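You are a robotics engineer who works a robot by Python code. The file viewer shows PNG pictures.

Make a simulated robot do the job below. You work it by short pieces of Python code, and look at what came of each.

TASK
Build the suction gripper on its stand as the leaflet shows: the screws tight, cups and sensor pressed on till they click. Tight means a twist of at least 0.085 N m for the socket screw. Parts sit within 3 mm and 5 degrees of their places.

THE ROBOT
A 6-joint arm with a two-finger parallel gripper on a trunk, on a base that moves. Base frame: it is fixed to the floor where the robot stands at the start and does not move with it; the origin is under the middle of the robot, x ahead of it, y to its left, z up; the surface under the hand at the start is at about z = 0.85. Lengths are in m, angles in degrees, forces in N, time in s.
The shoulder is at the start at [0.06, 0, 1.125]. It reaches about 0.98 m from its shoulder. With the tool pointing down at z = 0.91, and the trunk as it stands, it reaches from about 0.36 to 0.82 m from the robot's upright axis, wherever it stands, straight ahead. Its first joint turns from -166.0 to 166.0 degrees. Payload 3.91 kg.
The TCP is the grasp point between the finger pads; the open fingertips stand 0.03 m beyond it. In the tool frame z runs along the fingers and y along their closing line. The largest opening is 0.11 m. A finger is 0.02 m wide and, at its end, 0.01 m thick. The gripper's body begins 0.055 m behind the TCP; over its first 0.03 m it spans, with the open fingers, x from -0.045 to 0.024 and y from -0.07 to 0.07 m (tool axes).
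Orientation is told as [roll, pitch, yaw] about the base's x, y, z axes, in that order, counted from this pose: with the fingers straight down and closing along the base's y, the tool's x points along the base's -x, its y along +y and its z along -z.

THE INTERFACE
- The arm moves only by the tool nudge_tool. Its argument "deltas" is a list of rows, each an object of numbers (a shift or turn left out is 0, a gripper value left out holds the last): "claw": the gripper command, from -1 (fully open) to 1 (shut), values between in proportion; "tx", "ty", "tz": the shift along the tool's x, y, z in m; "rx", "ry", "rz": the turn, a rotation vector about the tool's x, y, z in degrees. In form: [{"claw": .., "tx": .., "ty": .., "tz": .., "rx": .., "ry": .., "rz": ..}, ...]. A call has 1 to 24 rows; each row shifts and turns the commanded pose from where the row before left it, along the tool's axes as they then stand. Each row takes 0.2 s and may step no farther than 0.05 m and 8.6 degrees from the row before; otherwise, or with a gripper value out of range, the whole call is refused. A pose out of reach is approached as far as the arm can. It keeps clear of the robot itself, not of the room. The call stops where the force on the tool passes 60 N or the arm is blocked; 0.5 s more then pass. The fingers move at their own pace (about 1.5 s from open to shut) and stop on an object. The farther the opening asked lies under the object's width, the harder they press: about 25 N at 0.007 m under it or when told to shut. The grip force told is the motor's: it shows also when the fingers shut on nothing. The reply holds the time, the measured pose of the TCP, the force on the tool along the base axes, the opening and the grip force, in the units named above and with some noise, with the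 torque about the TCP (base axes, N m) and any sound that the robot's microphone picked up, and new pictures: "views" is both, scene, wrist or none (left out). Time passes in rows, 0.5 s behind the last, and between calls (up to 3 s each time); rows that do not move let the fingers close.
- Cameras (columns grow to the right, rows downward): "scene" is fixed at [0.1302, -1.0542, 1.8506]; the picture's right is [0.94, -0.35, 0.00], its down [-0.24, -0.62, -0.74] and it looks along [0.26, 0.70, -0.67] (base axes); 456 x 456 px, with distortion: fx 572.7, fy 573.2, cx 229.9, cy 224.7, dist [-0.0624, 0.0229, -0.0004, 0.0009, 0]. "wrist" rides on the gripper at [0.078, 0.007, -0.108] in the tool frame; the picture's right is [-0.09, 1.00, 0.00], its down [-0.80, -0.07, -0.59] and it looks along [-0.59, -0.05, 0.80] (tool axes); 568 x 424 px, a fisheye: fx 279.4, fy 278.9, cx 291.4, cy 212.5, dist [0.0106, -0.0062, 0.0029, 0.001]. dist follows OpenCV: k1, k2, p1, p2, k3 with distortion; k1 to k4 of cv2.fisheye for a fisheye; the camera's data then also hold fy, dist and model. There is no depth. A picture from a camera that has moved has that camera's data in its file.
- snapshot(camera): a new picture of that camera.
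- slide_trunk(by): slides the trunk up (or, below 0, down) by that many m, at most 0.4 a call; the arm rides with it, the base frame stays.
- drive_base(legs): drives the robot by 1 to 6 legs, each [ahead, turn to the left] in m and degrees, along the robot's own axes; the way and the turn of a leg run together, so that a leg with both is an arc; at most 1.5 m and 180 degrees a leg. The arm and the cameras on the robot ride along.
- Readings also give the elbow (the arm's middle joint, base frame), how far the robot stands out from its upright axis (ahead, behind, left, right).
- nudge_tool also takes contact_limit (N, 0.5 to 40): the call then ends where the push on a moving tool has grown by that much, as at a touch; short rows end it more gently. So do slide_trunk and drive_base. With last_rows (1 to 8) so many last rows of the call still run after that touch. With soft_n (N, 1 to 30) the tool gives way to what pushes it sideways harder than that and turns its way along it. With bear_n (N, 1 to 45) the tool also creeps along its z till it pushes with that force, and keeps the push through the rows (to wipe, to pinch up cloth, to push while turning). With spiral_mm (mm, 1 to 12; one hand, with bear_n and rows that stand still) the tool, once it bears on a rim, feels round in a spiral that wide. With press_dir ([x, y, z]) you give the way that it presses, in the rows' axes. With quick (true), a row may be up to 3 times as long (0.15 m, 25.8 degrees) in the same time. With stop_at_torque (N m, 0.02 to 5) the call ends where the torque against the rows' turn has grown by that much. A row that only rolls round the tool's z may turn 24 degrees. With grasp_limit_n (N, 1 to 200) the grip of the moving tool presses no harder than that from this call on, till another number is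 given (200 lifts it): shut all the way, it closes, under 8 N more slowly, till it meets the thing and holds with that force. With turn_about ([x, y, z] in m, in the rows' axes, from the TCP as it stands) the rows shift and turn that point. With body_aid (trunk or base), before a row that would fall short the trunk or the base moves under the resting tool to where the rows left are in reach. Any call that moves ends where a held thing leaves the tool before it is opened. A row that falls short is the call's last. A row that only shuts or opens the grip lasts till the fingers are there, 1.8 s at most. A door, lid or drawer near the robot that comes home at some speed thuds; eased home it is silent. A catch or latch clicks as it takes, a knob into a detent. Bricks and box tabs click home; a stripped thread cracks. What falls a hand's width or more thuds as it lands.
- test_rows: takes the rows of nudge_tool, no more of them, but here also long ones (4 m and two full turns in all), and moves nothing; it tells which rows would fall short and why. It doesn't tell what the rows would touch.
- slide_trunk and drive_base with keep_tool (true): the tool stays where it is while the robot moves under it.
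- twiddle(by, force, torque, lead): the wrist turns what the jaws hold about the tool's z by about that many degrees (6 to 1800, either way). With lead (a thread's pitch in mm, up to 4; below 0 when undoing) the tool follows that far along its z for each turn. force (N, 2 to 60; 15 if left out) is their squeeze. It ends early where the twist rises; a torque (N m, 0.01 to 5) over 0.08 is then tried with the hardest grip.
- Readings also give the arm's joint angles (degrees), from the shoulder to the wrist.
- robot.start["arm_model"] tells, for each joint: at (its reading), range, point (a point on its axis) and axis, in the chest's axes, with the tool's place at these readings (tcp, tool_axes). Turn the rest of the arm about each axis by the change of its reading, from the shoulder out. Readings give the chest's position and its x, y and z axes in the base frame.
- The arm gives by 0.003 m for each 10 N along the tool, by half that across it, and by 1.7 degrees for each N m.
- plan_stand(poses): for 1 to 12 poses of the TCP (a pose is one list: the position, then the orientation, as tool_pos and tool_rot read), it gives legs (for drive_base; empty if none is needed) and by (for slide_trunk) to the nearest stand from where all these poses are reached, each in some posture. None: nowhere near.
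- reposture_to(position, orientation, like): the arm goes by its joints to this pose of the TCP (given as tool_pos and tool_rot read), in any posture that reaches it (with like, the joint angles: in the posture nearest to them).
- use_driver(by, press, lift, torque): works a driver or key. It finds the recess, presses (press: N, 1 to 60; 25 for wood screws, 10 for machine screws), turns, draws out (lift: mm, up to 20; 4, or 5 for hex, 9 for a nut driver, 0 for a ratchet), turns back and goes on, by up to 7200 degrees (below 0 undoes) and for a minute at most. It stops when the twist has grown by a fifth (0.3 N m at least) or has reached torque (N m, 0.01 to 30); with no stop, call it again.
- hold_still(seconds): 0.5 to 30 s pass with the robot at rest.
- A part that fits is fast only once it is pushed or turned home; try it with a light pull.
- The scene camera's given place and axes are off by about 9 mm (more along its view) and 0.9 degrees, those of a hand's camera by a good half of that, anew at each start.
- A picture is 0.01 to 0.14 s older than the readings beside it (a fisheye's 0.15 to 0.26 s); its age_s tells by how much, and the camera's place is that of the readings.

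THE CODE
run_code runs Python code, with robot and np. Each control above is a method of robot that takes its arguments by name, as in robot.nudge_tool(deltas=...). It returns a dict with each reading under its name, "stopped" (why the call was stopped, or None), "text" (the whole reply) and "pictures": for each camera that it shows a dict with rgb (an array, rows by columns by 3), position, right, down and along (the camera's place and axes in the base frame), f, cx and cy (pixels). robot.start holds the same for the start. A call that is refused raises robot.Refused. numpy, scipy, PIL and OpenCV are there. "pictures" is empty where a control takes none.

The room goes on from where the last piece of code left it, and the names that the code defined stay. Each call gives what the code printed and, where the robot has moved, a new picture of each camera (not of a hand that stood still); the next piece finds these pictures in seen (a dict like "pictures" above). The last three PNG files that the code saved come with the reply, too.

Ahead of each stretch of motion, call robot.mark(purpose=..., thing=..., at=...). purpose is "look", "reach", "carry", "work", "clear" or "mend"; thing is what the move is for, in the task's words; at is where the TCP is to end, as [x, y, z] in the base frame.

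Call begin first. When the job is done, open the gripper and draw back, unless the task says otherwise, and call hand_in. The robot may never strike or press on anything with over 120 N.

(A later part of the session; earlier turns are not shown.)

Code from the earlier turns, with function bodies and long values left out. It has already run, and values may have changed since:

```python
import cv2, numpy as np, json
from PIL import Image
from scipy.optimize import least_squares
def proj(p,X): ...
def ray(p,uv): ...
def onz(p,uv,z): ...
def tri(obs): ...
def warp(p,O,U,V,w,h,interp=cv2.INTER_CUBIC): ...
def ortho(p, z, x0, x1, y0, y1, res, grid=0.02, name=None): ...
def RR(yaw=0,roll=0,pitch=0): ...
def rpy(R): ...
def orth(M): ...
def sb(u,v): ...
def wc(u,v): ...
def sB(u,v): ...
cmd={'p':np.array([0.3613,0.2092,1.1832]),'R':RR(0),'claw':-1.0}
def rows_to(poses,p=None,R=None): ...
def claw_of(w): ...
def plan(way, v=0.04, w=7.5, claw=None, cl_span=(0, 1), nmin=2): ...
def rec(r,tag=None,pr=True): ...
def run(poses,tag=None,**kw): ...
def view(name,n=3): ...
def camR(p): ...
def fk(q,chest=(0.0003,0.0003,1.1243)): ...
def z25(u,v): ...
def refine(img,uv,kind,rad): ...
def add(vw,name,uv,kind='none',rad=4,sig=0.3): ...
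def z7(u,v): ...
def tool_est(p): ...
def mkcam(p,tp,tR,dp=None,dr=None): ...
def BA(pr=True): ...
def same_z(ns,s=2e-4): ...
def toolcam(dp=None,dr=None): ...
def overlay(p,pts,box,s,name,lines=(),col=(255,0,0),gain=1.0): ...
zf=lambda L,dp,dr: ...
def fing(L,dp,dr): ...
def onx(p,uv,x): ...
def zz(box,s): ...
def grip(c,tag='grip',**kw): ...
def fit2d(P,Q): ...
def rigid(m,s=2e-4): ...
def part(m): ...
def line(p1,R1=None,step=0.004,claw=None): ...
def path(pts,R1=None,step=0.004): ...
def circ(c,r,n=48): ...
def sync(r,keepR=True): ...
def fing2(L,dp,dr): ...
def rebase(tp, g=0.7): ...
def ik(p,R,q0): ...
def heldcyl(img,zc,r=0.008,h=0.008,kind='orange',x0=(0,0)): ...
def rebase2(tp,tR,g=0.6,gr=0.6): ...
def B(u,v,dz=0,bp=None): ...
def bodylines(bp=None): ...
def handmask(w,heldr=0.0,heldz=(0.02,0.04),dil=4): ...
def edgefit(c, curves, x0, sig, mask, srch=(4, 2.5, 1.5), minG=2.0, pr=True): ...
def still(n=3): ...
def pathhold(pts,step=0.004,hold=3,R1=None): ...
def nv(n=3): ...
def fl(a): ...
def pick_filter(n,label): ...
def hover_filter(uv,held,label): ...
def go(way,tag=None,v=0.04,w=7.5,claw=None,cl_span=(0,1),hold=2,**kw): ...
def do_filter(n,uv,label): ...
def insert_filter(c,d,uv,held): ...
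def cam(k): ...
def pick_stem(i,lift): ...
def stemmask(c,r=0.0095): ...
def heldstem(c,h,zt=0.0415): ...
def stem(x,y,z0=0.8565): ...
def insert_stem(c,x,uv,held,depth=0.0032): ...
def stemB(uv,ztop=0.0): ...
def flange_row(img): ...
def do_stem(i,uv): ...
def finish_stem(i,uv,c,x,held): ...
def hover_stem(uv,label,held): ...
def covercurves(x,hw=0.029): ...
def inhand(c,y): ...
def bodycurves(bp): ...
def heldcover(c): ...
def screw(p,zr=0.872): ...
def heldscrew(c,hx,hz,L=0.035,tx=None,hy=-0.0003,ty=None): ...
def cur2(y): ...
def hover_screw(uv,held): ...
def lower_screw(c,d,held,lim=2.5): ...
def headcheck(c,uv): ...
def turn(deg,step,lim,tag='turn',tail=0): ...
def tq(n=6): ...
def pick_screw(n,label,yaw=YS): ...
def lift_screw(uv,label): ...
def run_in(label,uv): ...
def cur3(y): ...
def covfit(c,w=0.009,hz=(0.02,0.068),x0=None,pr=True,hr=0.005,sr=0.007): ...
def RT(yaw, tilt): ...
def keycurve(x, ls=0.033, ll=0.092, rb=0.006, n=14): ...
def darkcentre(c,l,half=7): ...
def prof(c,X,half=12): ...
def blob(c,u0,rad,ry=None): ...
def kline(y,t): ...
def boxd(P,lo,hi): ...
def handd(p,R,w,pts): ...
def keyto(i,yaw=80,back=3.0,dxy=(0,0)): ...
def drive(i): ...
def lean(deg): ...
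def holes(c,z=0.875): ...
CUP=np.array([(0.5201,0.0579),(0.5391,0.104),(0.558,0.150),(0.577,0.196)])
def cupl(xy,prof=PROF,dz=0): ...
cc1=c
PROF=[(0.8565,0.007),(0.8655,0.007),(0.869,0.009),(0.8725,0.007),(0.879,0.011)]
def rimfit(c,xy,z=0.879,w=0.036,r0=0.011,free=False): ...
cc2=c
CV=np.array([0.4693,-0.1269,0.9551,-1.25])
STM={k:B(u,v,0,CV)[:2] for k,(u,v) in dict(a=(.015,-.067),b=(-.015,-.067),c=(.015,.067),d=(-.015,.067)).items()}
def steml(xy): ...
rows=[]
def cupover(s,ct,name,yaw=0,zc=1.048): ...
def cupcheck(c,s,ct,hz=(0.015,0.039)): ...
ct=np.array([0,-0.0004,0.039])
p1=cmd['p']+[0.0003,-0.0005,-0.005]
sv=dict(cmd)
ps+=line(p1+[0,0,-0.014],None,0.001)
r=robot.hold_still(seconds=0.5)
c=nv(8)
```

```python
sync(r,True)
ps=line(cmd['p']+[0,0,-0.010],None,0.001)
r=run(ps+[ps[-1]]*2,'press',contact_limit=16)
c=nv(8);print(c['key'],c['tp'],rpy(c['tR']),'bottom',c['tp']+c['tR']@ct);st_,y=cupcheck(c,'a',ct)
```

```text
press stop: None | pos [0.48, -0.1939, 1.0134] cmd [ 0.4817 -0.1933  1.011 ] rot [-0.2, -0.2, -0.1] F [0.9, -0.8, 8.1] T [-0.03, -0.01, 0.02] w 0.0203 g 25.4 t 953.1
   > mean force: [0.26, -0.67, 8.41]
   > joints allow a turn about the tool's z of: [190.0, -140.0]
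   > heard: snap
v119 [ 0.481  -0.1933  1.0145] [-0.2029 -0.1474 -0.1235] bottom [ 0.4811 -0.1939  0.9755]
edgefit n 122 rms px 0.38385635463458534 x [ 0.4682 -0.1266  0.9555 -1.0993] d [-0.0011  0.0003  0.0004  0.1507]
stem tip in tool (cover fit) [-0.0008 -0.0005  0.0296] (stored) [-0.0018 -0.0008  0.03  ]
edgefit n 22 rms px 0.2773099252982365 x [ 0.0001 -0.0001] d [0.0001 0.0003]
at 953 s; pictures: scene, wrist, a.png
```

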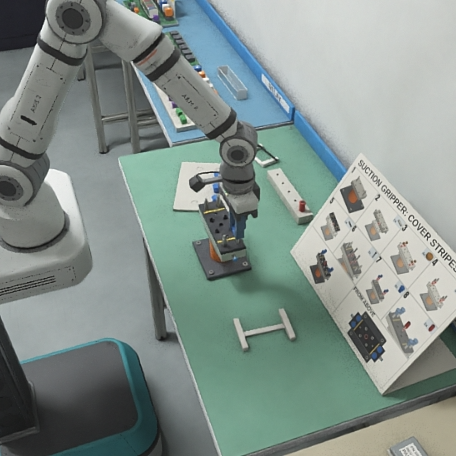

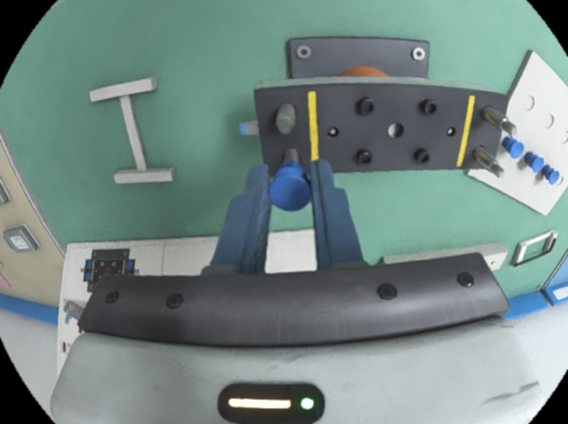

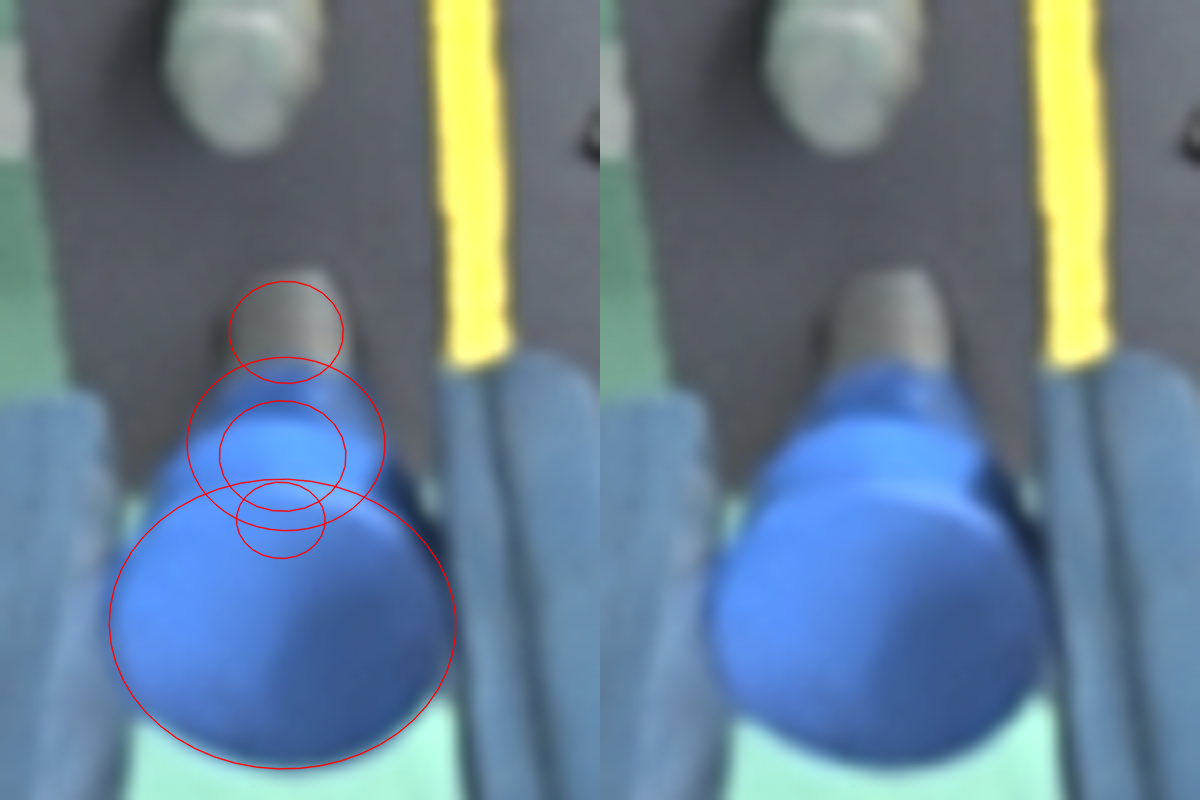

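```python
ps=line(cmd['p']+[0.0004,0,0.0040],None,0.0014)
r=run(ps+[ps[-1]]*3,'pull')
```

```text
pull stop: None | pos [0.4811, -0.1943, 1.0151] cmd [ 0.4821 -0.1933  1.015 ] rot [-0.1, 0.0, -0.1] F [0.1, -0.5, -0.3] T [-0.04, 0.01, -0.02] w 0.0203 g 25.2 t 954.4
   > mean force: [0.26, -0.33, 0.08]
   > joints allow a turn about the tool's z of: [190.0, -140.0]
at 954 s; pictures: scene, wrist
```

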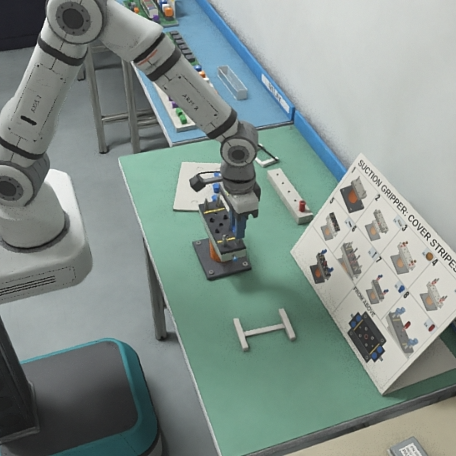

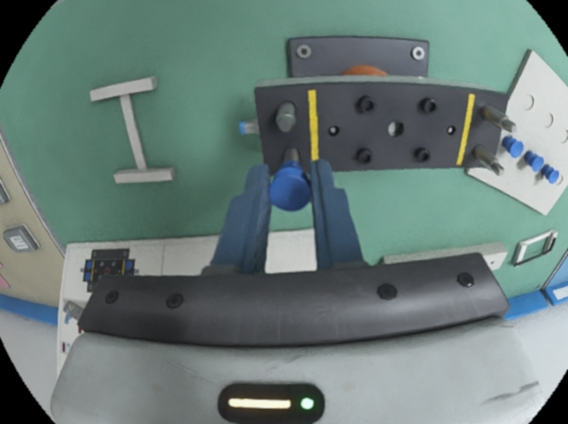

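```python
ps=line(cmd['p']+[0,0,0.004],None,0.0005)
r=run(ps+[ps[-1]]*2,'pull',contact_limit=2.0)
r=robot.hold_still(seconds=0.5);rec(r,'still');print(sync(r,True))
```

```text
pull stop: stopped in row 3: the force on the tool changed by as much as was asked; the commanded pose now lies on the row's line, as far along as the tool got | pos [0.4813, -0.1944, 1.0153] cmd [ 0.4821 -0.1933  1.019 ] rot [-0.1, 0.0, -0.1] F [0.0, -0.3, -1.9] T [0.02, 0.0, -0.02] w 0.0203 g 25.2 t 955.5
   > joints allow a turn about the tool's z of: [190.0, -140.0]
   > stopped in row 3: the force on the tool changed by as much as was asked; the commanded pose now lies on the row's line, as far along as the tool got
still stop: None | pos [0.4813, -0.1944, 1.0153] cmd [ 0.4813 -0.1944  1.0153] rot [-0.1, 0.0, -0.1] F [-1.0, 0.4, -1.3] T [0.02, 0.01, 0.02] w 0.0203 g 24.6 t 956.0
   > mean force: [-0.18, -0.29, -1.38]
[ 0.4821 -0.1937  1.016 ]
at 956 s; pictures: scene, wrist
```

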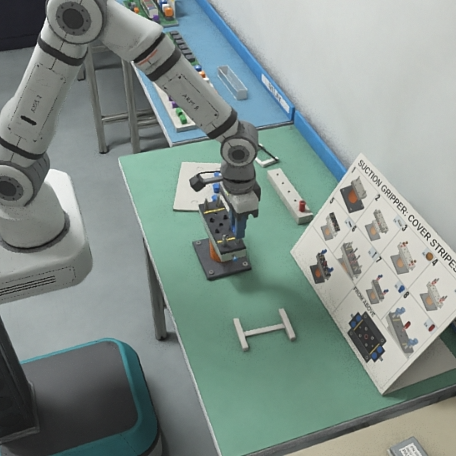

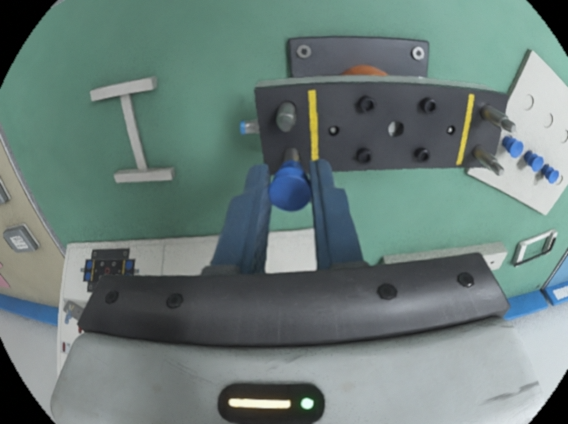

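```python
def release(name,w=0.033):
    robot.mark(purpose="clear",thing=name,at=fl(cmd['p']+[0,0,0.03]))
    r=robot.nudge_tool(deltas=[{'claw':claw_of(w)}]);cmd['claw']=claw_of(w);return rec(r,'open')
def tocup(i,name,yaw=0):
    Rc=RR(yaw);hv=np.r_[CUP[i],0.919]+0.0004*Rc[:,1];p0=cmd['p'].copy();d=hv-p0;d[2]=0
    robot.mark(purpose="reach",thing=name,at=fl(np.r_[CUP[i],0.8945]))
    f=np.clip((0.01-p0[1])/(hv[1]-p0[1]),0.3,0.72)
    way=[(np.r_[p0[:2],1.042],cmd['R']),(np.r_[(p0+d*0.12)[:2],1.05],RR(yaw*0.1)),(np.r_[(p0+d*f)[:2],1.035],RR(yaw*0.6)),(hv+[0,0,0.035]-d*0.06,Rc),(hv,Rc)]
    r=go(way,'over cup',v=0.04,claw=claw_of(0.036),cl_span=(0.3,1),hold=3)
    c=nv(6);print(c['key'],c['tp'],rpy(c['tR']))
    x=rimfit(c,CUP[i]);CUP[i]=x[:2];overlay(c,[],(240,110,345,200),6,'a.png',cupl(x[:2],PROF[:1]+PROF[-1:]));return c
release('cup 1');c=tocup(2,'cup 2',yaw=5)
```

```text
open stop: None | pos [0.4815, -0.1944, 1.0152] cmd [ 0.4821 -0.1937  1.016 ] rot [-0.1, 0.0, -0.1] F [-0.5, 0.1, 0.0] T [0.0, -0.02, 0.03] w 0.033 g 0.1 t 956.8
   > mean force: [0.2, -0.09, -0.53]
   > joints allow a turn about the tool's z of: [190.0, -140.0]
over cup stop: None | pos [0.5583, 0.1492, 0.9162] cmd [0.5588 0.1488 0.919 ] rot [-0.1, 0.3, 5.0] F [-0.8, 0.1, 0.1] T [0.04, -0.01, -0.04] w 0.0361 g 0.0 t 960.1
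   > mean force: [-0.11, -0.27, -0.45]
   > joints allow a turn about the tool's z of: [160.0, -180.0]
v120 [0.5589 0.1488 0.9178] [-0.1041  0.2382  4.969 ]
edgefit n 46 rms px 0.6796509490068824 x [0.5576 0.148  0.879  0.0125] d [-0.0012 -0.0004  0.      0.0015]
at 960 s; pictures: scene, wrist, a.png
```

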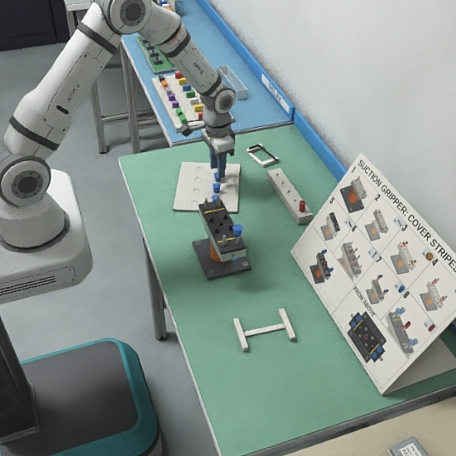

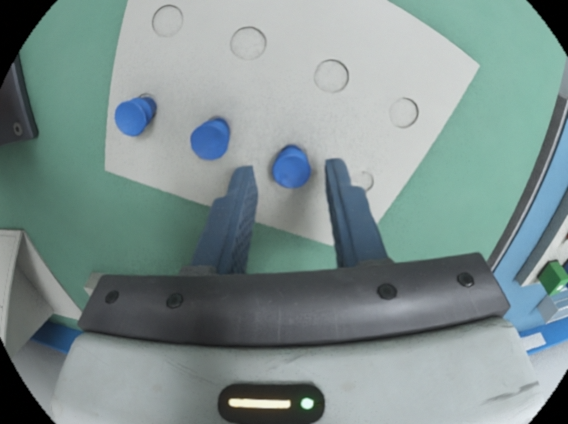

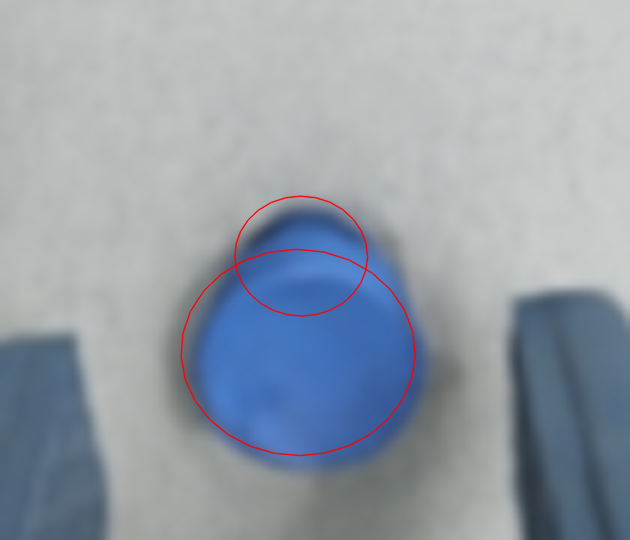

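```python
def rimfit2(c,xy,z=0.879,r0=0.0108,w=0.036,span=105,pr=True):
    im=c['rgb'].astype(np.float32);bl=(im[...,2]-im[...,0])/(im[...,2]+im[...,0]+20);red=im[...,0]
    m=handmask(w,0.0,(0.02,0.021),1);x=np.array(xy,float)
    for it in range(3):
        d=x-c['position'][:2];a0=np.arctan2(d[1],d[0]);A=a0+np.radians(np.linspace(-span,span,36));rr=np.linspace(r0-0.004,r0+0.004,65)
        P=np.stack([x[0]+np.outer(np.cos(A),rr),x[1]+np.outer(np.sin(A),rr),np.full((36,65),z)],-1);U=proj(c,P).astype(np.float32)
        I=cv2.remap(red,U[...,0],U[...,1],cv2.INTER_CUBIC);G=np.gradient(I,axis=1);pts=[]
        from scipy.ndimage import gaussian_filter1d
        G=gaussian_filter1d(I,3,axis=1,order=1);Bq=cv2.remap(bl,U[...,0],U[...,1],cv2.INTER_CUBIC)
        for j in range(36):
            mid=(Bq[j,:6].mean()+Bq[j,-6:].mean())/2;k0=np.argmax(Bq[j]<mid);lo,hi=max(k0-10,1),min(k0+8,64);k=lo+np.argmax(G[j,lo:hi])
            u=np.round(U[j,k]).astype(int)
            if not m[min(u[1],423),min(u[0],567)]: pts.append(P[j,k,:2])
        pts=np.array(pts);so=least_squares(lambda y:np.r_[(np.linalg.norm(pts-y[:2],axis=1)-y[2])/3e-4,(y[2]-r0)/1e-4],np.r_[x,r0],x_scale=1e-3,loss='soft_l1');x=so.x[:2]
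    if pr: print('rim',so.x,len(pts),'rms mm',0.3*np.sqrt(np.mean(so.fun**2)))
    return np.r_[x,z]
rimfit2(cc1,CUP[3]);cc4=c
x=rimfit2(c,(0.5588,0.1486));CUP[2]=x[:2]
for i in (1,0): CUP[i]=rimfit2(c,CUP[i])[:2]
overlay(c,[],(105,85,345,200),5,'a.png',sum([cupl(CUP[i],PROF[:1]+PROF[-1:]) for i in range(3)],[]));
```

```text
rim [0.578  0.1943 0.0108] 36 rms mm 0.1172560602345544
rim [0.5593 0.1488 0.0111] 36 rms mm 0.21943960863125206
rim [0.54   0.1036 0.0108] 36 rms mm 0.15803910095012635
rim [0.5211 0.0574 0.0109] 36 rms mm 0.12365560015258448
at 960 s; pictures: a.png
```

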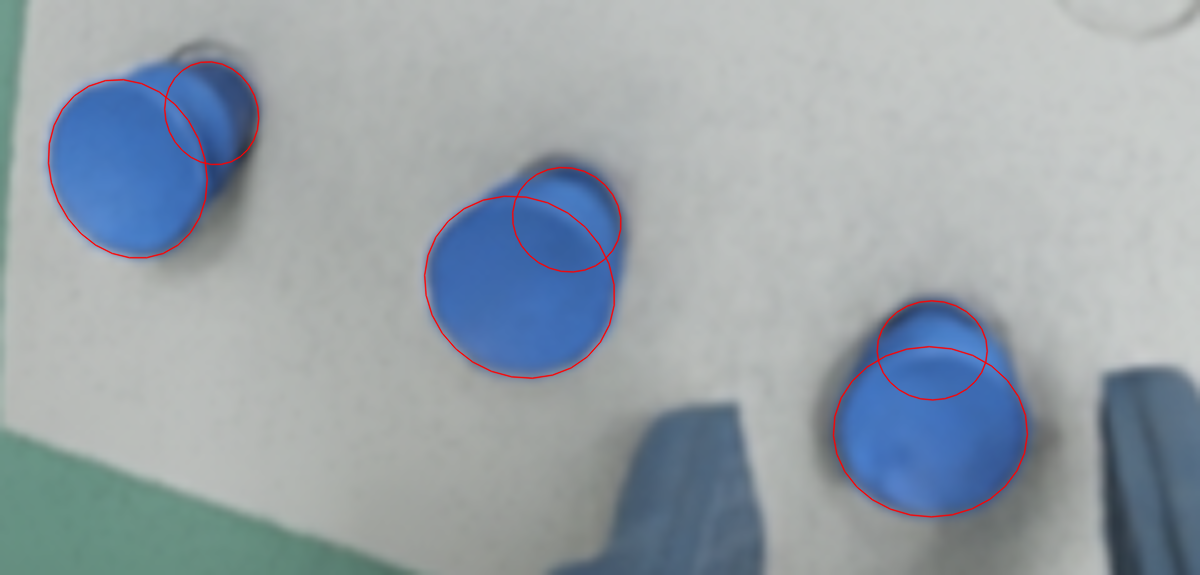

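```python
def pickcup(i,c,yaw):
    Rc=RR(yaw);rebase2(c['tp'],c['tR'],0.7,0.7)
    Pc=np.r_[CUP[i],0.8945]+0.0004*Rc[:,1]
    ps=plan([(Pc,Rc)],0.008,5,claw=claw_of(0.029));r=run(ps+[ps[-1]]*1,'down',contact_limit=4)
    if r['stopped']: return None
    r=grip(1.0)
    c=nv(6);print(c['key'],c['tp'],rpy(c['tR']));x=rimfit2(c,CUP[i],w=0.0203);t=c['tR'].T@(x-c['tp']);print('rim in tool',t)
    if not(0.0195<r['gripper_width']<0.0212): return None
    return np.array([t[0],-0.0003,t[2]+0.024])
ct=pickcup(2,cc4,5);print(ct)
if ct is not None:
    c=cupover('b',ct,'cup 2');cc5=c;st_,y=cupcheck(c,'b',ct,(ct[2]-0.024,ct[2]))
```

```text
down stop: None | pos [0.5596, 0.1491, 0.8942] cmd [0.5593 0.1492 0.8945] rot [0.3, 0.0, 4.8] F [0.0, -1.0, -0.6] T [-0.02, 0.0, 0.0] w 0.0292 g 0.1 t 961.7
   > joints allow a turn about the tool's z of: [160.0, -180.0]
grip stop: None | pos [0.5611, 0.1485, 0.8937] cmd [0.5593 0.1492 0.8945] rot [0.4, 0.1, 4.9] F [0.2, 0.4, 0.4] T [0.02, 0.0, -0.02] w 0.0195 g 25.4 t 962.5
   > mean force: [-0.07, 0.17, 0.09]
   > joints allow a turn about the tool's z of: [160.0, -180.0]
v121 [0.5604 0.1488 0.8949] [0.399  0.0456 4.8698]
rim [0.5597 0.1482 0.0108] 19 rms mm 0.12280830133219725
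rim in tool [ 0.0008 -0.0006  0.0159]
None
at 963 s; pictures: scene, wrist
```

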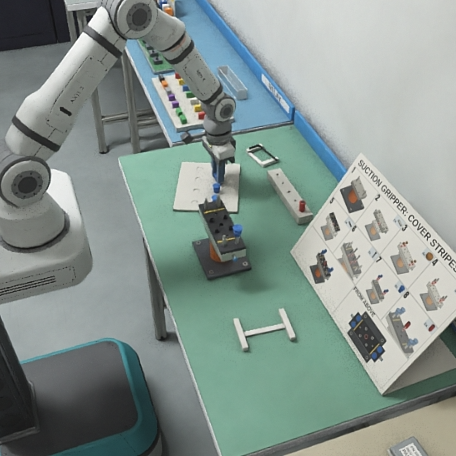

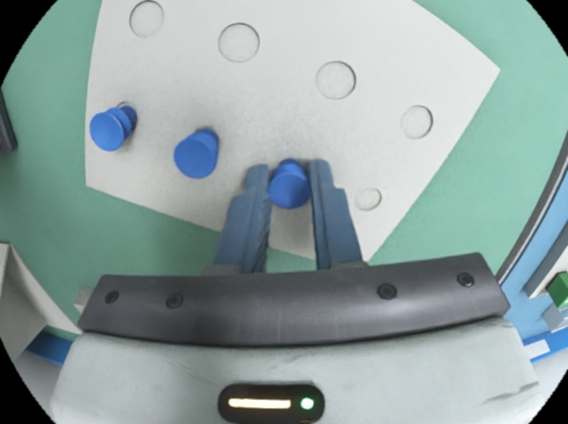

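```python
c=cam('v121');tc=lambda k:dict(toolcam(),rgb=k['rgb'])
ims=[]
for k,t in ((cc2,(0.0001,-0.0003,0.015)),(c,(0.0008,-0.0005,0.0157))):
    ims.append(overlay(tc(k),[],(260,145,322,215),9,None,[circ(np.array(t),0.0108),circ(np.array(t)+[0,0,0.010],0.009),circ(np.array(t)+[0,0,0.0225],0.007)],gain=1.3))
Image.fromarray(np.hstack(ims)).save('a.png')
```

```text
at 963 s; pictures: a.png
```

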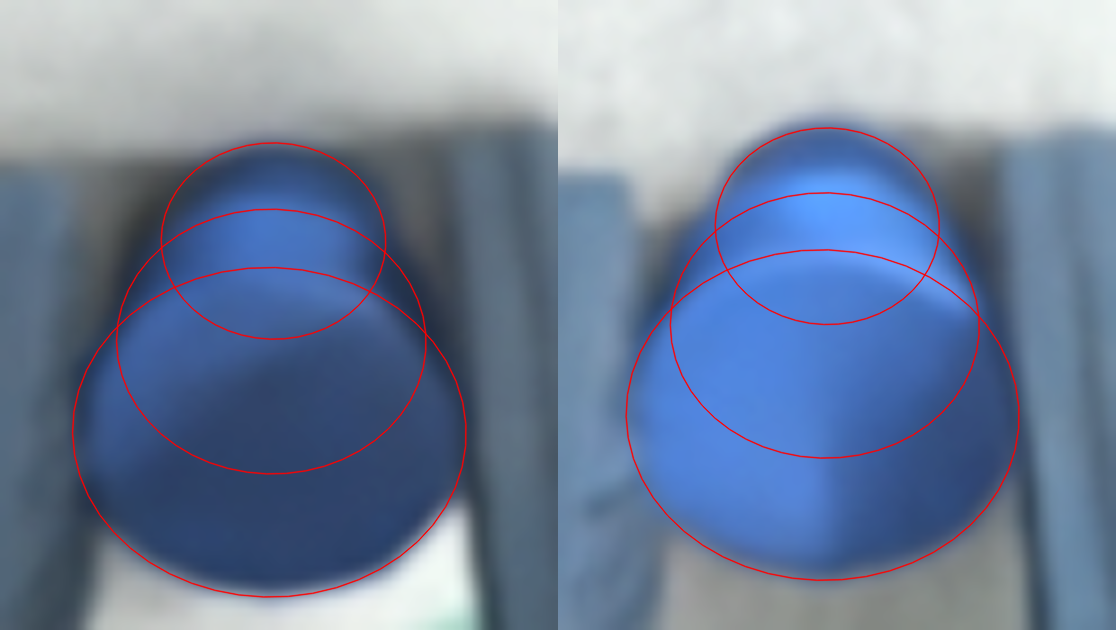

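```python
ct=np.array([0.0009,-0.0004,0.0397]);STM['b']=STM['b']+[-0.0005,0.0002]
c=cupover('b',ct,'cup 2');cc5=c;st_,y=cupcheck(c,'b',ct,(ct[2]-0.024,ct[2]))
```

```text
cup over b stop: None | pos [0.4526, -0.194, 1.0305] cmd [ 0.4532 -0.193   1.0322] rot [0.0, -0.1, -0.1] F [0.3, 0.1, 0.0] T [0.01, -0.02, 0.02] w 0.0195 g 25.3 t 966.2
   > mean force: [0.23, 0.13, -0.22]
   > joints allow a turn about the tool's z of: [200.0, -140.0]
v122 [ 0.4528 -0.1937  1.0307] [ 0.0007 -0.0376 -0.1416]
edgefit n 85 rms px 0.4307144023685881 x [ 0.4682 -0.1265  0.9554 -1.1999] d [-0.0011  0.0004  0.0003  0.0501]
stem tip in tool (cover fit) [0.001  0.0005 0.0459] (stored) [0.0005 0.0003 0.0462]
edgefit n 24 rms px 0.662611714672521 x [ 0.001  -0.0005] d [ 0.0001 -0.0001]
at 966 s; pictures: scene, wrist, a.png
```

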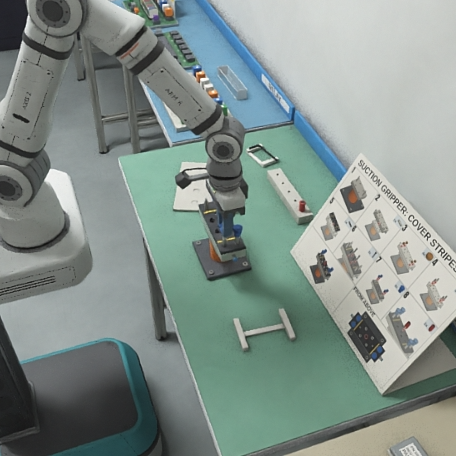

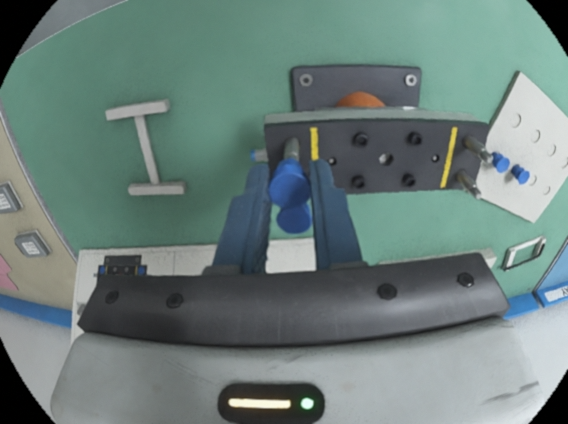

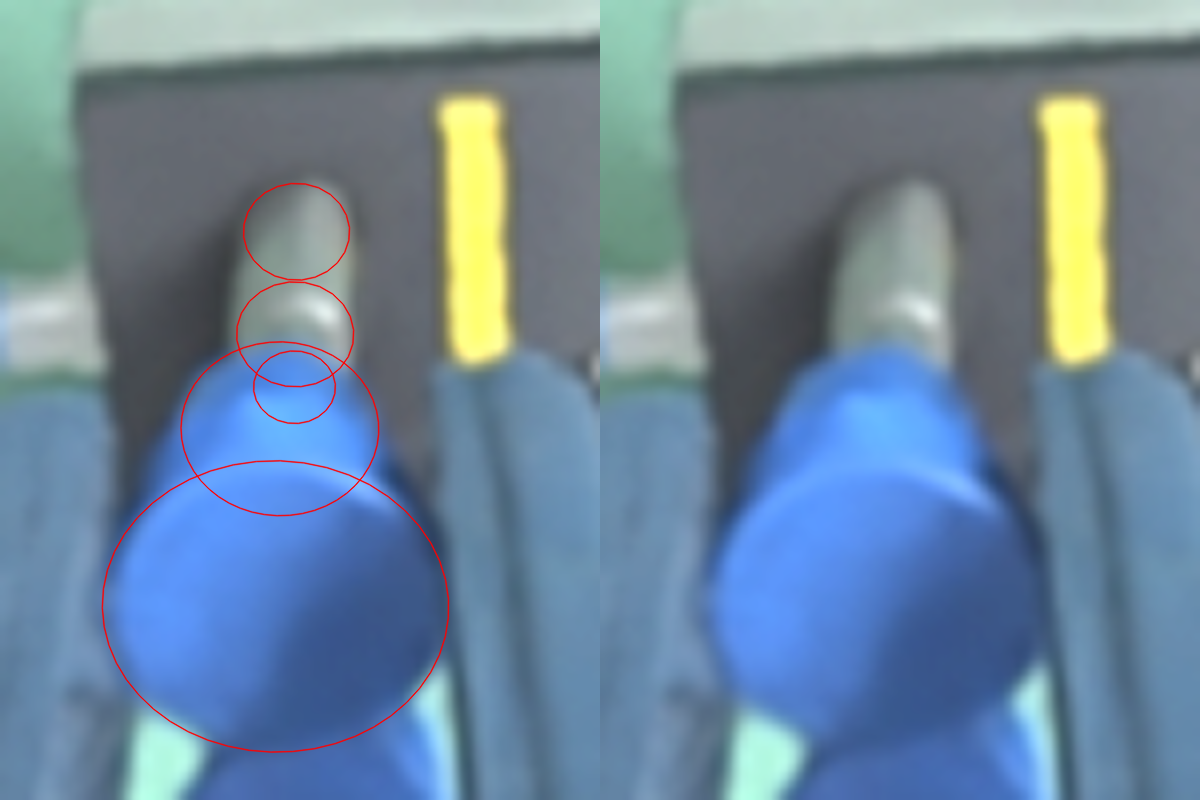

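```python
def presscup(s,name,ct,dxy,c):
    robot.mark(purpose="work",thing=name+", press on its stem",at=fl(np.r_[STM[s],0.9755+ct[2]]))
    zb=(c['tp']+c['tR']@ct)[2]
    p1=cmd['p']+[dxy[0],dxy[1],0.9868-zb]
    ps=line(p1,None,0.0022);sv=dict(cmd);cmd['p']=p1;ps+=line(p1+[0,0,-0.010],None,0.001);cmd.update(sv)
    r=run(ps,'cup down',contact_limit=3.0);sync(r,True);zb=cmd['p'][2]-ct[2];print('bottom z',zb)
    if zb>0.9833: print('stopped high');return False
    ps=line(cmd['p']+[0,0,0.9720-zb],None,0.001)
    r=run(ps+[ps[-1]]*2,'press',contact_limit=16)
    a,_=fk(r['joint angles'],(0.0004,0.0003,r['chest position'][2]));print('bottom z',0.5*(a[2]+r['tool_pos'][2])-ct[2])
    if 'snap' not in r['text'] and 'click' not in r['text']: return False
    F=r['mean force'][2] if 'mean force' in r else 8
    ps=line(cmd['p']+[0,0,0.0003*F+0.0007],None,0.002);run(ps,'ease')
    ps=line(cmd['p']+[0,0,0.004],None,0.0005);r=run(ps+[ps[-1]]*2,'pull',contact_limit=2.0);sync(r,True);print('bottom z',cmd['p'][2]-ct[2])
    return bool(r['stopped'])
ok=presscup('b','cup 2',ct,(0.0,0.0006),cc5);print(ok)
```

```text
cup down stop: stopped in row 11: the force on the tool changed by as much as was asked; the commanded pose now lies on the row's line, as far along as the tool got | pos [0.4525, -0.1918, 1.0209] cmd [ 0.4532 -0.1924  1.018 ] rot [0.0, -0.1, -0.2] F [0.4, 0.2, 0.0] T [0.0, -0.03, 0.0] w 0.0195 g 25.5 t 969.0
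   > joints allow a turn about the tool's z of: [200.0, -140.0]
   > stopped in row 11: the force on the tool changed by as much as was asked; the commanded pose now lies on the row's line, as far along as the tool got
bottom z 0.9824133892877814
press stop: None | pos [0.4535, -0.1923, 1.0143] cmd [ 0.4528 -0.1919  1.0117] rot [0.0, -0.2, -0.2] F [-0.7, 0.2, 7.9] T [0.0, 0.03, 0.01] w 0.0195 g 24.8 t 971.8
   > mean force: [-0.55, 0.23, 7.91]
   > joints allow a turn about the tool's z of: [200.0, -140.0]
   > heard: snap
bottom z 0.9752981000647732
ease stop: None | pos [0.4527, -0.1921, 1.0148] cmd [ 0.4528 -0.1919  1.0148] rot [0.0, -0.1, -0.2] F [-0.3, -0.1, 0.7] T [-0.03, -0.01, 0.02] w 0.0195 g 24.9 t 972.5
   > joints allow a turn about the tool's z of: [200.0, -140.0]
pull stop: stopped in row 5: the force on the tool changed by as much as was asked; the commanded pose now lies on the row's line, as far along as the tool got | pos [0.4529, -0.1921, 1.0151] cmd [ 0.4528 -0.1919  1.0188] rot [0.0, 0.0, -0.2] F [-0.1, -0.5, -1.3] T [-0.02, 0.01, -0.01] w 0.0195 g 24.7 t 973.9
   > joints allow a turn about the tool's z of: [200.0, -140.0]
   > stopped in row 5: the force on the tool changed by as much as was asked; the commanded pose now lies on the row's line, as far along as the tool got
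bottom z 0.9763410704128151
True
at 974 s; pictures: scene, wrist
```

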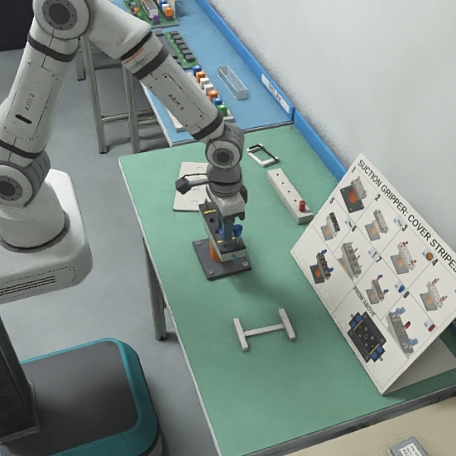

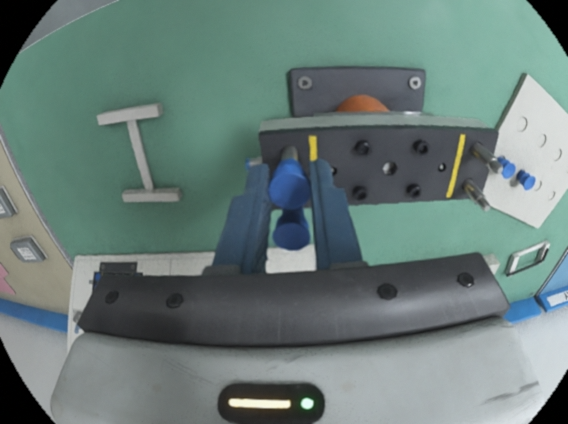

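```python
def tocup(i,name,yaw=0):
    Rc=RR(yaw);hv=np.r_[CUP[i],0.919]+0.0004*Rc[:,1];p0=cmd['p'].copy();d=hv-p0;d[2]=0
    robot.mark(purpose="reach",thing=name,at=fl(np.r_[CUP[i],0.8945]))
    f=np.clip((0.01-p0[1])/(hv[1]-p0[1]),0.3,0.72)
    way=[(np.r_[p0[:2],1.042],cmd['R']),(np.r_[(p0+d*0.12)[:2],1.05],RR(yaw*0.1)),(np.r_[(p0+d*f)[:2],1.035],RR(yaw*0.6)),(hv+[0,0,0.035]-d*0.04,Rc),(hv,Rc)]
    r=go(way,'over cup',v=0.04,claw=claw_of(0.036),cl_span=(0.3,1),hold=3)
    c=nv(6);print(c['key'],c['tp'],rpy(c['tR']))
    x=rimfit2(c,CUP[i]);CUP[i]=x[:2];overlay(c,[],(240,110,345,200),6,'a.png',cupl(x[:2],PROF[:1]+PROF[-1:]));return c
release('cup 2');cc6=tocup(1,'cup 3',yaw=5)
```

```text
open stop: None | pos [0.4531, -0.1921, 1.015] cmd [ 0.4529 -0.192   1.016 ] rot [0.0, 0.0, -0.2] F [-0.1, 0.4, 0.6] T [0.01, 0.02, 0.01] w 0.0324 g 0.0 t 974.7
   > mean force: [-0.46, 0.05, -0.45]
   > joints allow a turn about the tool's z of: [200.0, -140.0]
over cup stop: None | pos [0.5383, 0.1047, 0.9208] cmd [0.5399 0.104  0.919 ] rot [0.1, -0.1, 5.2] F [0.4, 0.2, -0.6] T [-0.01, 0.01, 0.03] w 0.0356 g 0.0 t 977.8
   > mean force: [0.14, 0.25, -0.19]
   > joints allow a turn about the tool's z of: [160.0, -180.0]
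v123 [0.5386 0.105  0.9211] [ 0.1002 -0.0241  5.154 ]
rim [0.5388 0.1035 0.0111] 36 rms mm 0.21365201628413563
at 978 s; pictures: scene, wrist, a.png
```

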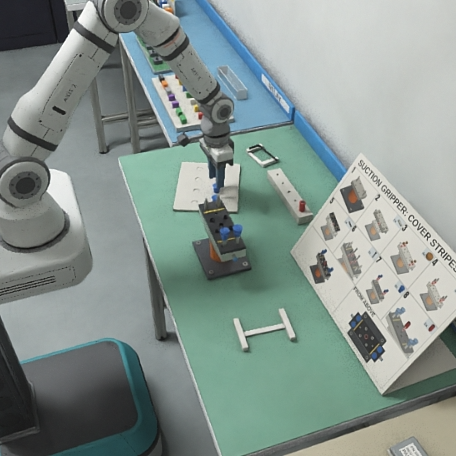

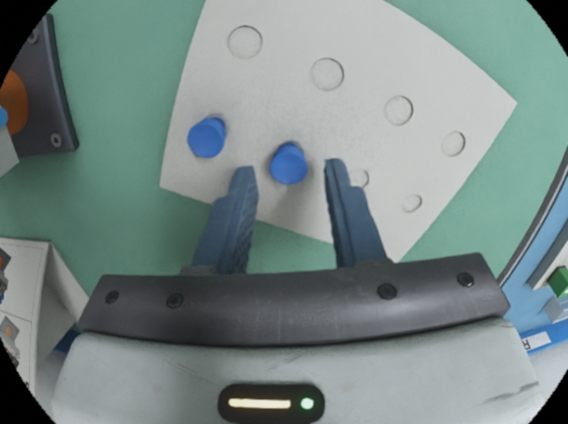

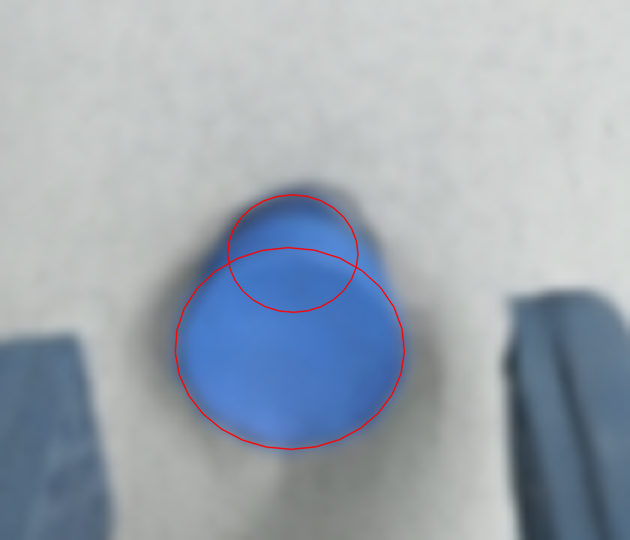

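```python
def pickcup(i,c,yaw):
    Rc=RR(yaw);rebase2(c['tp'],c['tR'],0.7,0.7)
    Pc=np.r_[CUP[i],0.8945]+0.0004*Rc[:,1]
    ps=plan([(Pc,Rc)],0.008,5,claw=claw_of(0.029));r=run(ps+[ps[-1]]*1,'down',contact_limit=4)
    if r['stopped']: return None
    r=grip(1.0)
    c=nv(6);print(c['key'],c['tp'],rpy(c['tR']));x=rimfit2(c,CUP[i],w=0.0203);t=c['tR'].T@(x-c['tp']);print('rim in tool',t)
    overlay(tc(c),[],(260,145,322,215),7,'b.png',[circ(np.array(t),0.0108),circ(np.array(t)+[0,0,0.0225],0.007)],gain=1.3)
    if not(0.019<r['gripper_width']<0.0215): return None
    return np.array([t[0],-0.0004,t[2]+0.024])
STM['c']=np.array([0.4850,-0.0600]);STM['d']=np.array([0.4550,-0.0594])
ct=pickcup(1,cc6,5);print(ct)
if ct is not None:
    c=cupover('c',ct,'cup 3',zc=1.042);cc7=c;st_,y=cupcheck(c,'c',ct,(ct[2]-0.024,ct[2]))
```

```text
down stop: None | pos [0.5382, 0.1042, 0.8936] cmd [0.5387 0.1039 0.8945] rot [0.1, -0.1, 5.2] F [0.2, 0.4, -0.2] T [0.03, 0.02, 0.0] w 0.0285 g 0.0 t 979.8
   > joints allow a turn about the tool's z of: [160.0, -180.0]
grip stop: None | pos [0.5383, 0.1042, 0.8934] cmd [0.5387 0.1039 0.8945] rot [0.1, -0.1, 5.2] F [0.4, 0.3, -0.2] T [0.0, 0.0, 0.0] w 0.0202 g 25.1 t 980.7
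   > mean force: [-0.01, -0.03, 0.12]
   > joints allow a turn about the tool's z of: [160.0, -180.0]
v124 [0.5385 0.1039 0.894 ] [ 0.0528 -0.0111  5.1448]
rim [0.5398 0.1035 0.0108] 20 rms mm 0.1850019206887872
rim in tool [-0.0012 -0.0005  0.015 ]
[-0.0012 -0.0004  0.039 ]
cup over c stop: None | pos [0.4826, -0.0622, 1.0288] cmd [ 0.4838 -0.0596  1.0315] rot [0.2, 0.0, 0.1] F [-0.4, -0.2, -0.2] T [0.02, 0.0, 0.0] w 0.0199 g 25.0 t 983.4
   > mean force: [-0.13, -0.16, -0.38]
   > joints allow a turn about the tool's z of: [180.0, -160.0]
v125 [ 0.4829 -0.0614  1.0303] [0.2237 0.0442 0.0718]
edgefit n 119 rms px 0.3786011268876931 x [ 0.4694 -0.1263  0.9553 -1.4626] d [ 0.0001  0.0006  0.0002 -0.2126]
stem tip in tool (cover fit) [-0.0032  0.0015  0.0456] (stored) [-0.0021  0.0012  0.0458]
edgefit n 24 rms px 0.6404138752083213 x [-0.0013 -0.0004] d [-0.0001 -0.    ]
at 983 s; pictures: scene, wrist, b.png, a.png
```

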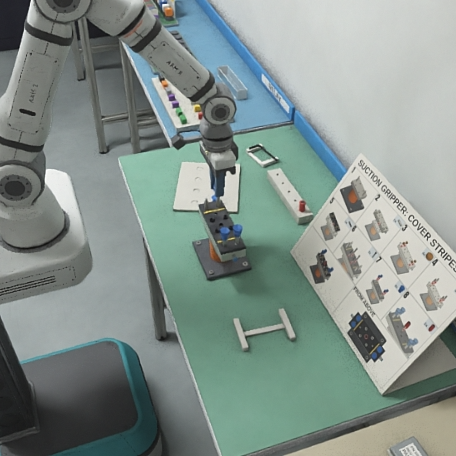

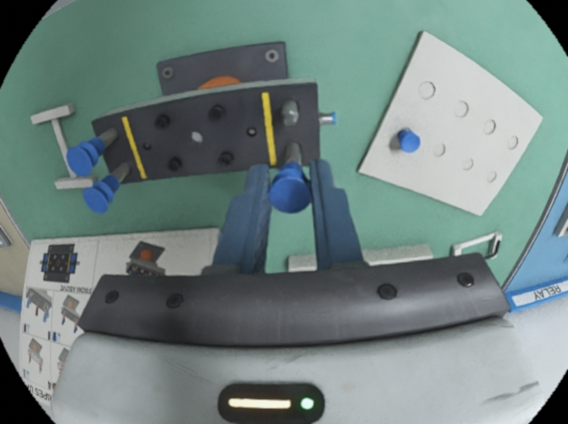

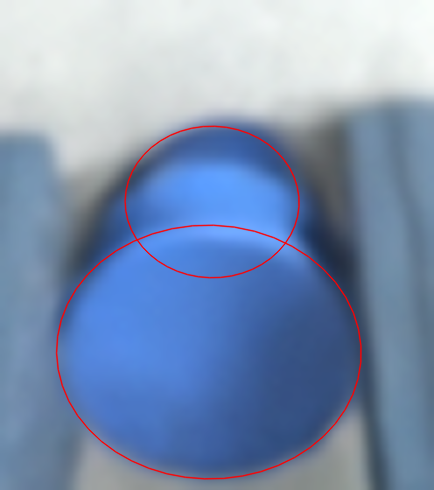

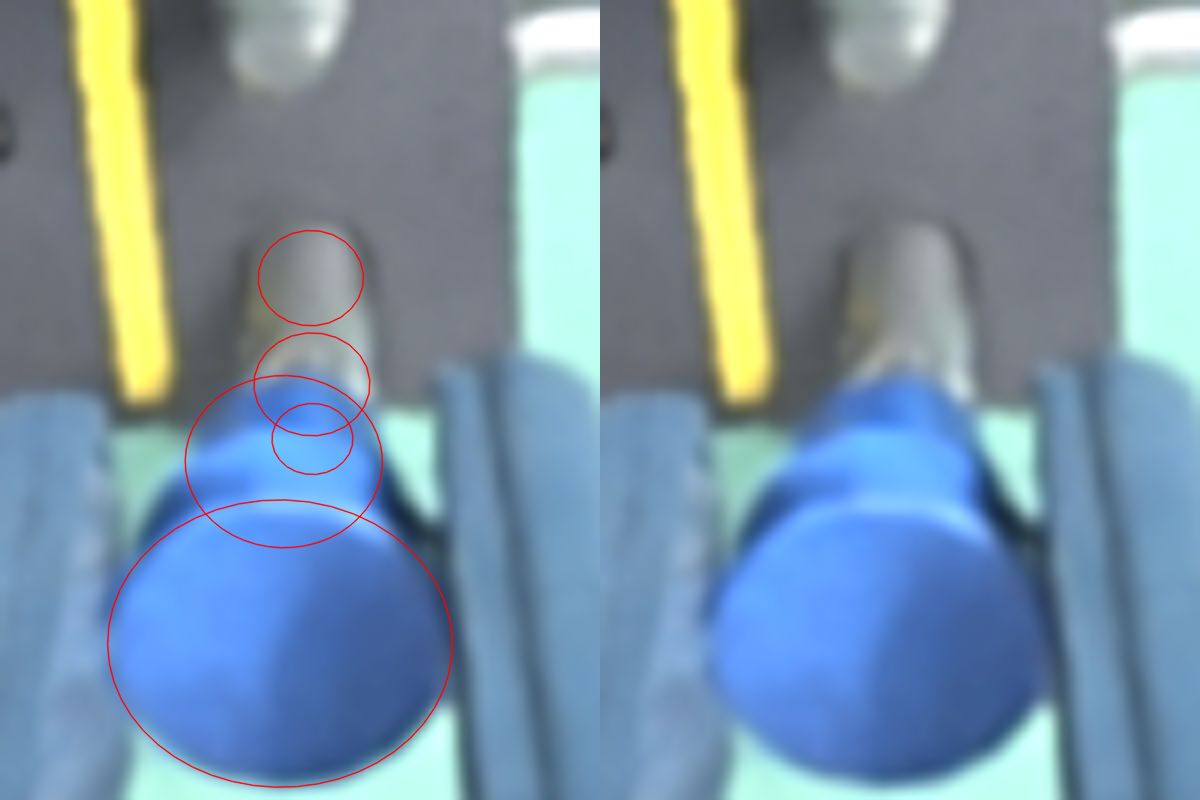

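```python
zb=(cc7['tp']+cc7['tR']@ct)[2]
ps=line(cmd['p']+[0.0014,0.0011,0.9872-zb],None,0.0018);r=run(ps+[ps[-1]]*3,'closer')
c=nv(10);cc8=c;print(c['key'],c['tp'],rpy(c['tR']));st_,y=cupcheck(c,'c',ct,(ct[2]-0.024,ct[2]))
```

```text
closer stop: None | pos [0.4863, -0.0605, 1.0255] cmd [ 0.4852 -0.0585  1.0273] rot [0.2, 0.0, 0.1] F [-0.5, -0.6, -1.0] T [-0.01, 0.0, 0.02] w 0.0199 g 25.4 t 984.7
   > mean force: [0.26, -0.02, -0.13]
   > joints allow a turn about the tool's z of: [180.0, -160.0]
v126 [ 0.4852 -0.0602  1.0261] [0.2361 0.0556 0.0526]
edgefit n 111 rms px 0.3688058299826294 x [ 0.4689 -0.1267  0.9551 -1.3974] d [-0.0004  0.0002  0.     -0.1474]
stem tip in tool (cover fit) [-0.0004 -0.0001  0.0415] (stored) [ 0.0002 -0.      0.0416]
edgefit n 25 rms px 0.6720171023321517 x [-0.0013 -0.0004] d [-0.0001  0.    ]
at 985 s; pictures: scene, wrist, a.png
```

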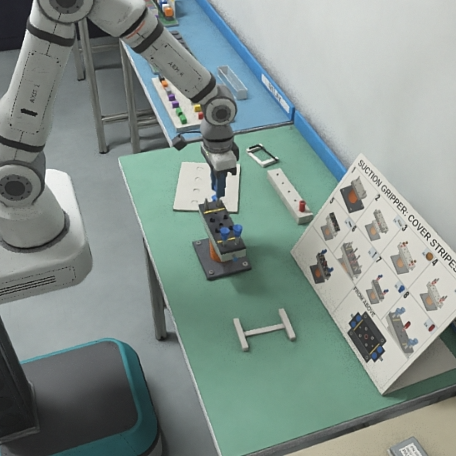

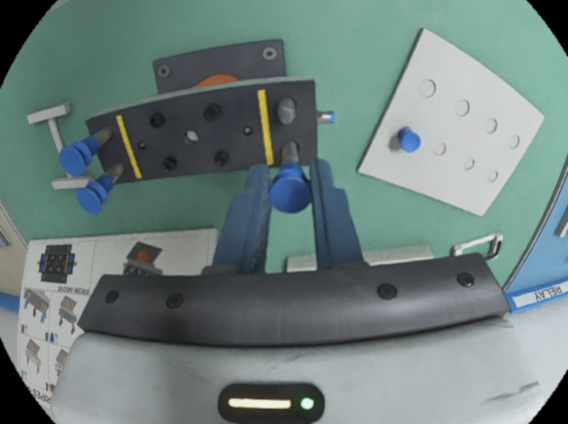

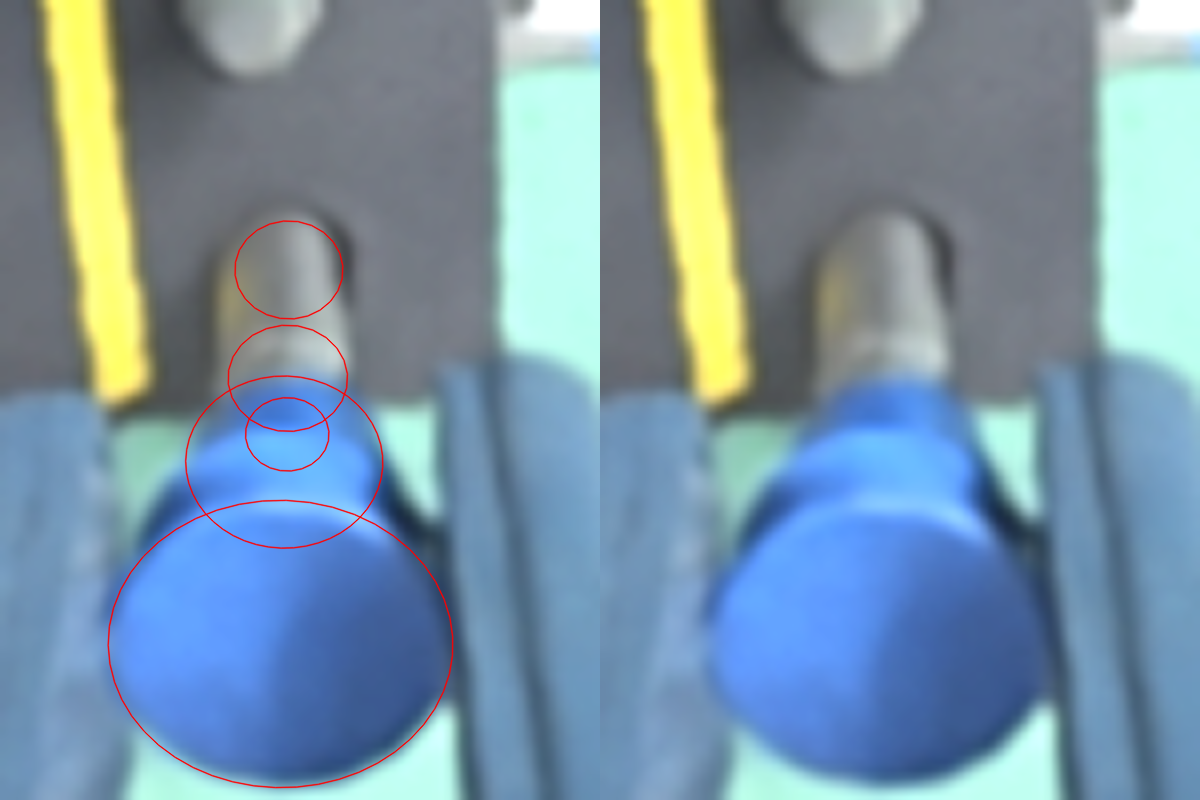

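```python
ok=presscup('c','cup 3',ct,(-0.0008,0.0),cc8);print(ok)
```

```text
cup down stop: stopped in row 10: the force on the tool changed by as much as was asked; the commanded pose now lies on the row's line, as far along as the tool got | pos [0.4844, -0.0603, 1.02] cmd [ 0.4844 -0.0585  1.0169] rot [0.3, 0.0, 0.1] F [0.1, 0.3, 1.2] T [0.02, 0.02, 0.05] w 0.0199 g 25.1 t 987.3
   > joints allow a turn about the tool's z of: [180.0, -160.0]
   > stopped in row 10: the force on the tool changed by as much as was asked; the commanded pose now lies on the row's line, as far along as the tool got
bottom z 0.9818483216659887
press stop: None | pos [0.4842, -0.0598, 1.0124] cmd [ 0.4847 -0.0596  1.011 ] rot [0.2, -0.3, 0.1] F [-0.6, 0.4, 8.5] T [-0.01, 0.0, -0.01] w 0.0199 g 25.3 t 989.8
   > mean force: [0.26, -0.52, 8.78]
   > joints allow a turn about the tool's z of: [180.0, -160.0]
   > heard: snap
bottom z 0.9745198388692272
ease stop: None | pos [0.484, -0.0599, 1.0128] cmd [ 0.4847 -0.0596  1.0143] rot [0.2, -0.2, 0.1] F [-1.1, -0.7, 0.5] T [-0.02, 0.0, 0.02] w 0.0199 g 25.6 t 990.4
   > joints allow a turn about the tool's z of: [180.0, -160.0]
pull stop: stopped in row 5: the force on the tool changed by as much as was asked; the commanded pose now lies on the row's line, as far along as the tool got | pos [0.4848, -0.0603, 1.0142] cmd [ 0.4847 -0.0596  1.0183] rot [0.3, -0.1, 0.1] F [-0.6, -0.9, -1.5] T [-0.02, 0.0, 0.01] w 0.0199 g 24.8 t 991.9
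   > joints allow a turn about the tool's z of: [180.0, -160.0]
   > stopped in row 5: the force on the tool changed by as much as was asked; the commanded pose now lies on the row's line, as far along as the tool got
bottom z 0.9762926351581104
True
at 992 s; pictures: scene, wrist
```

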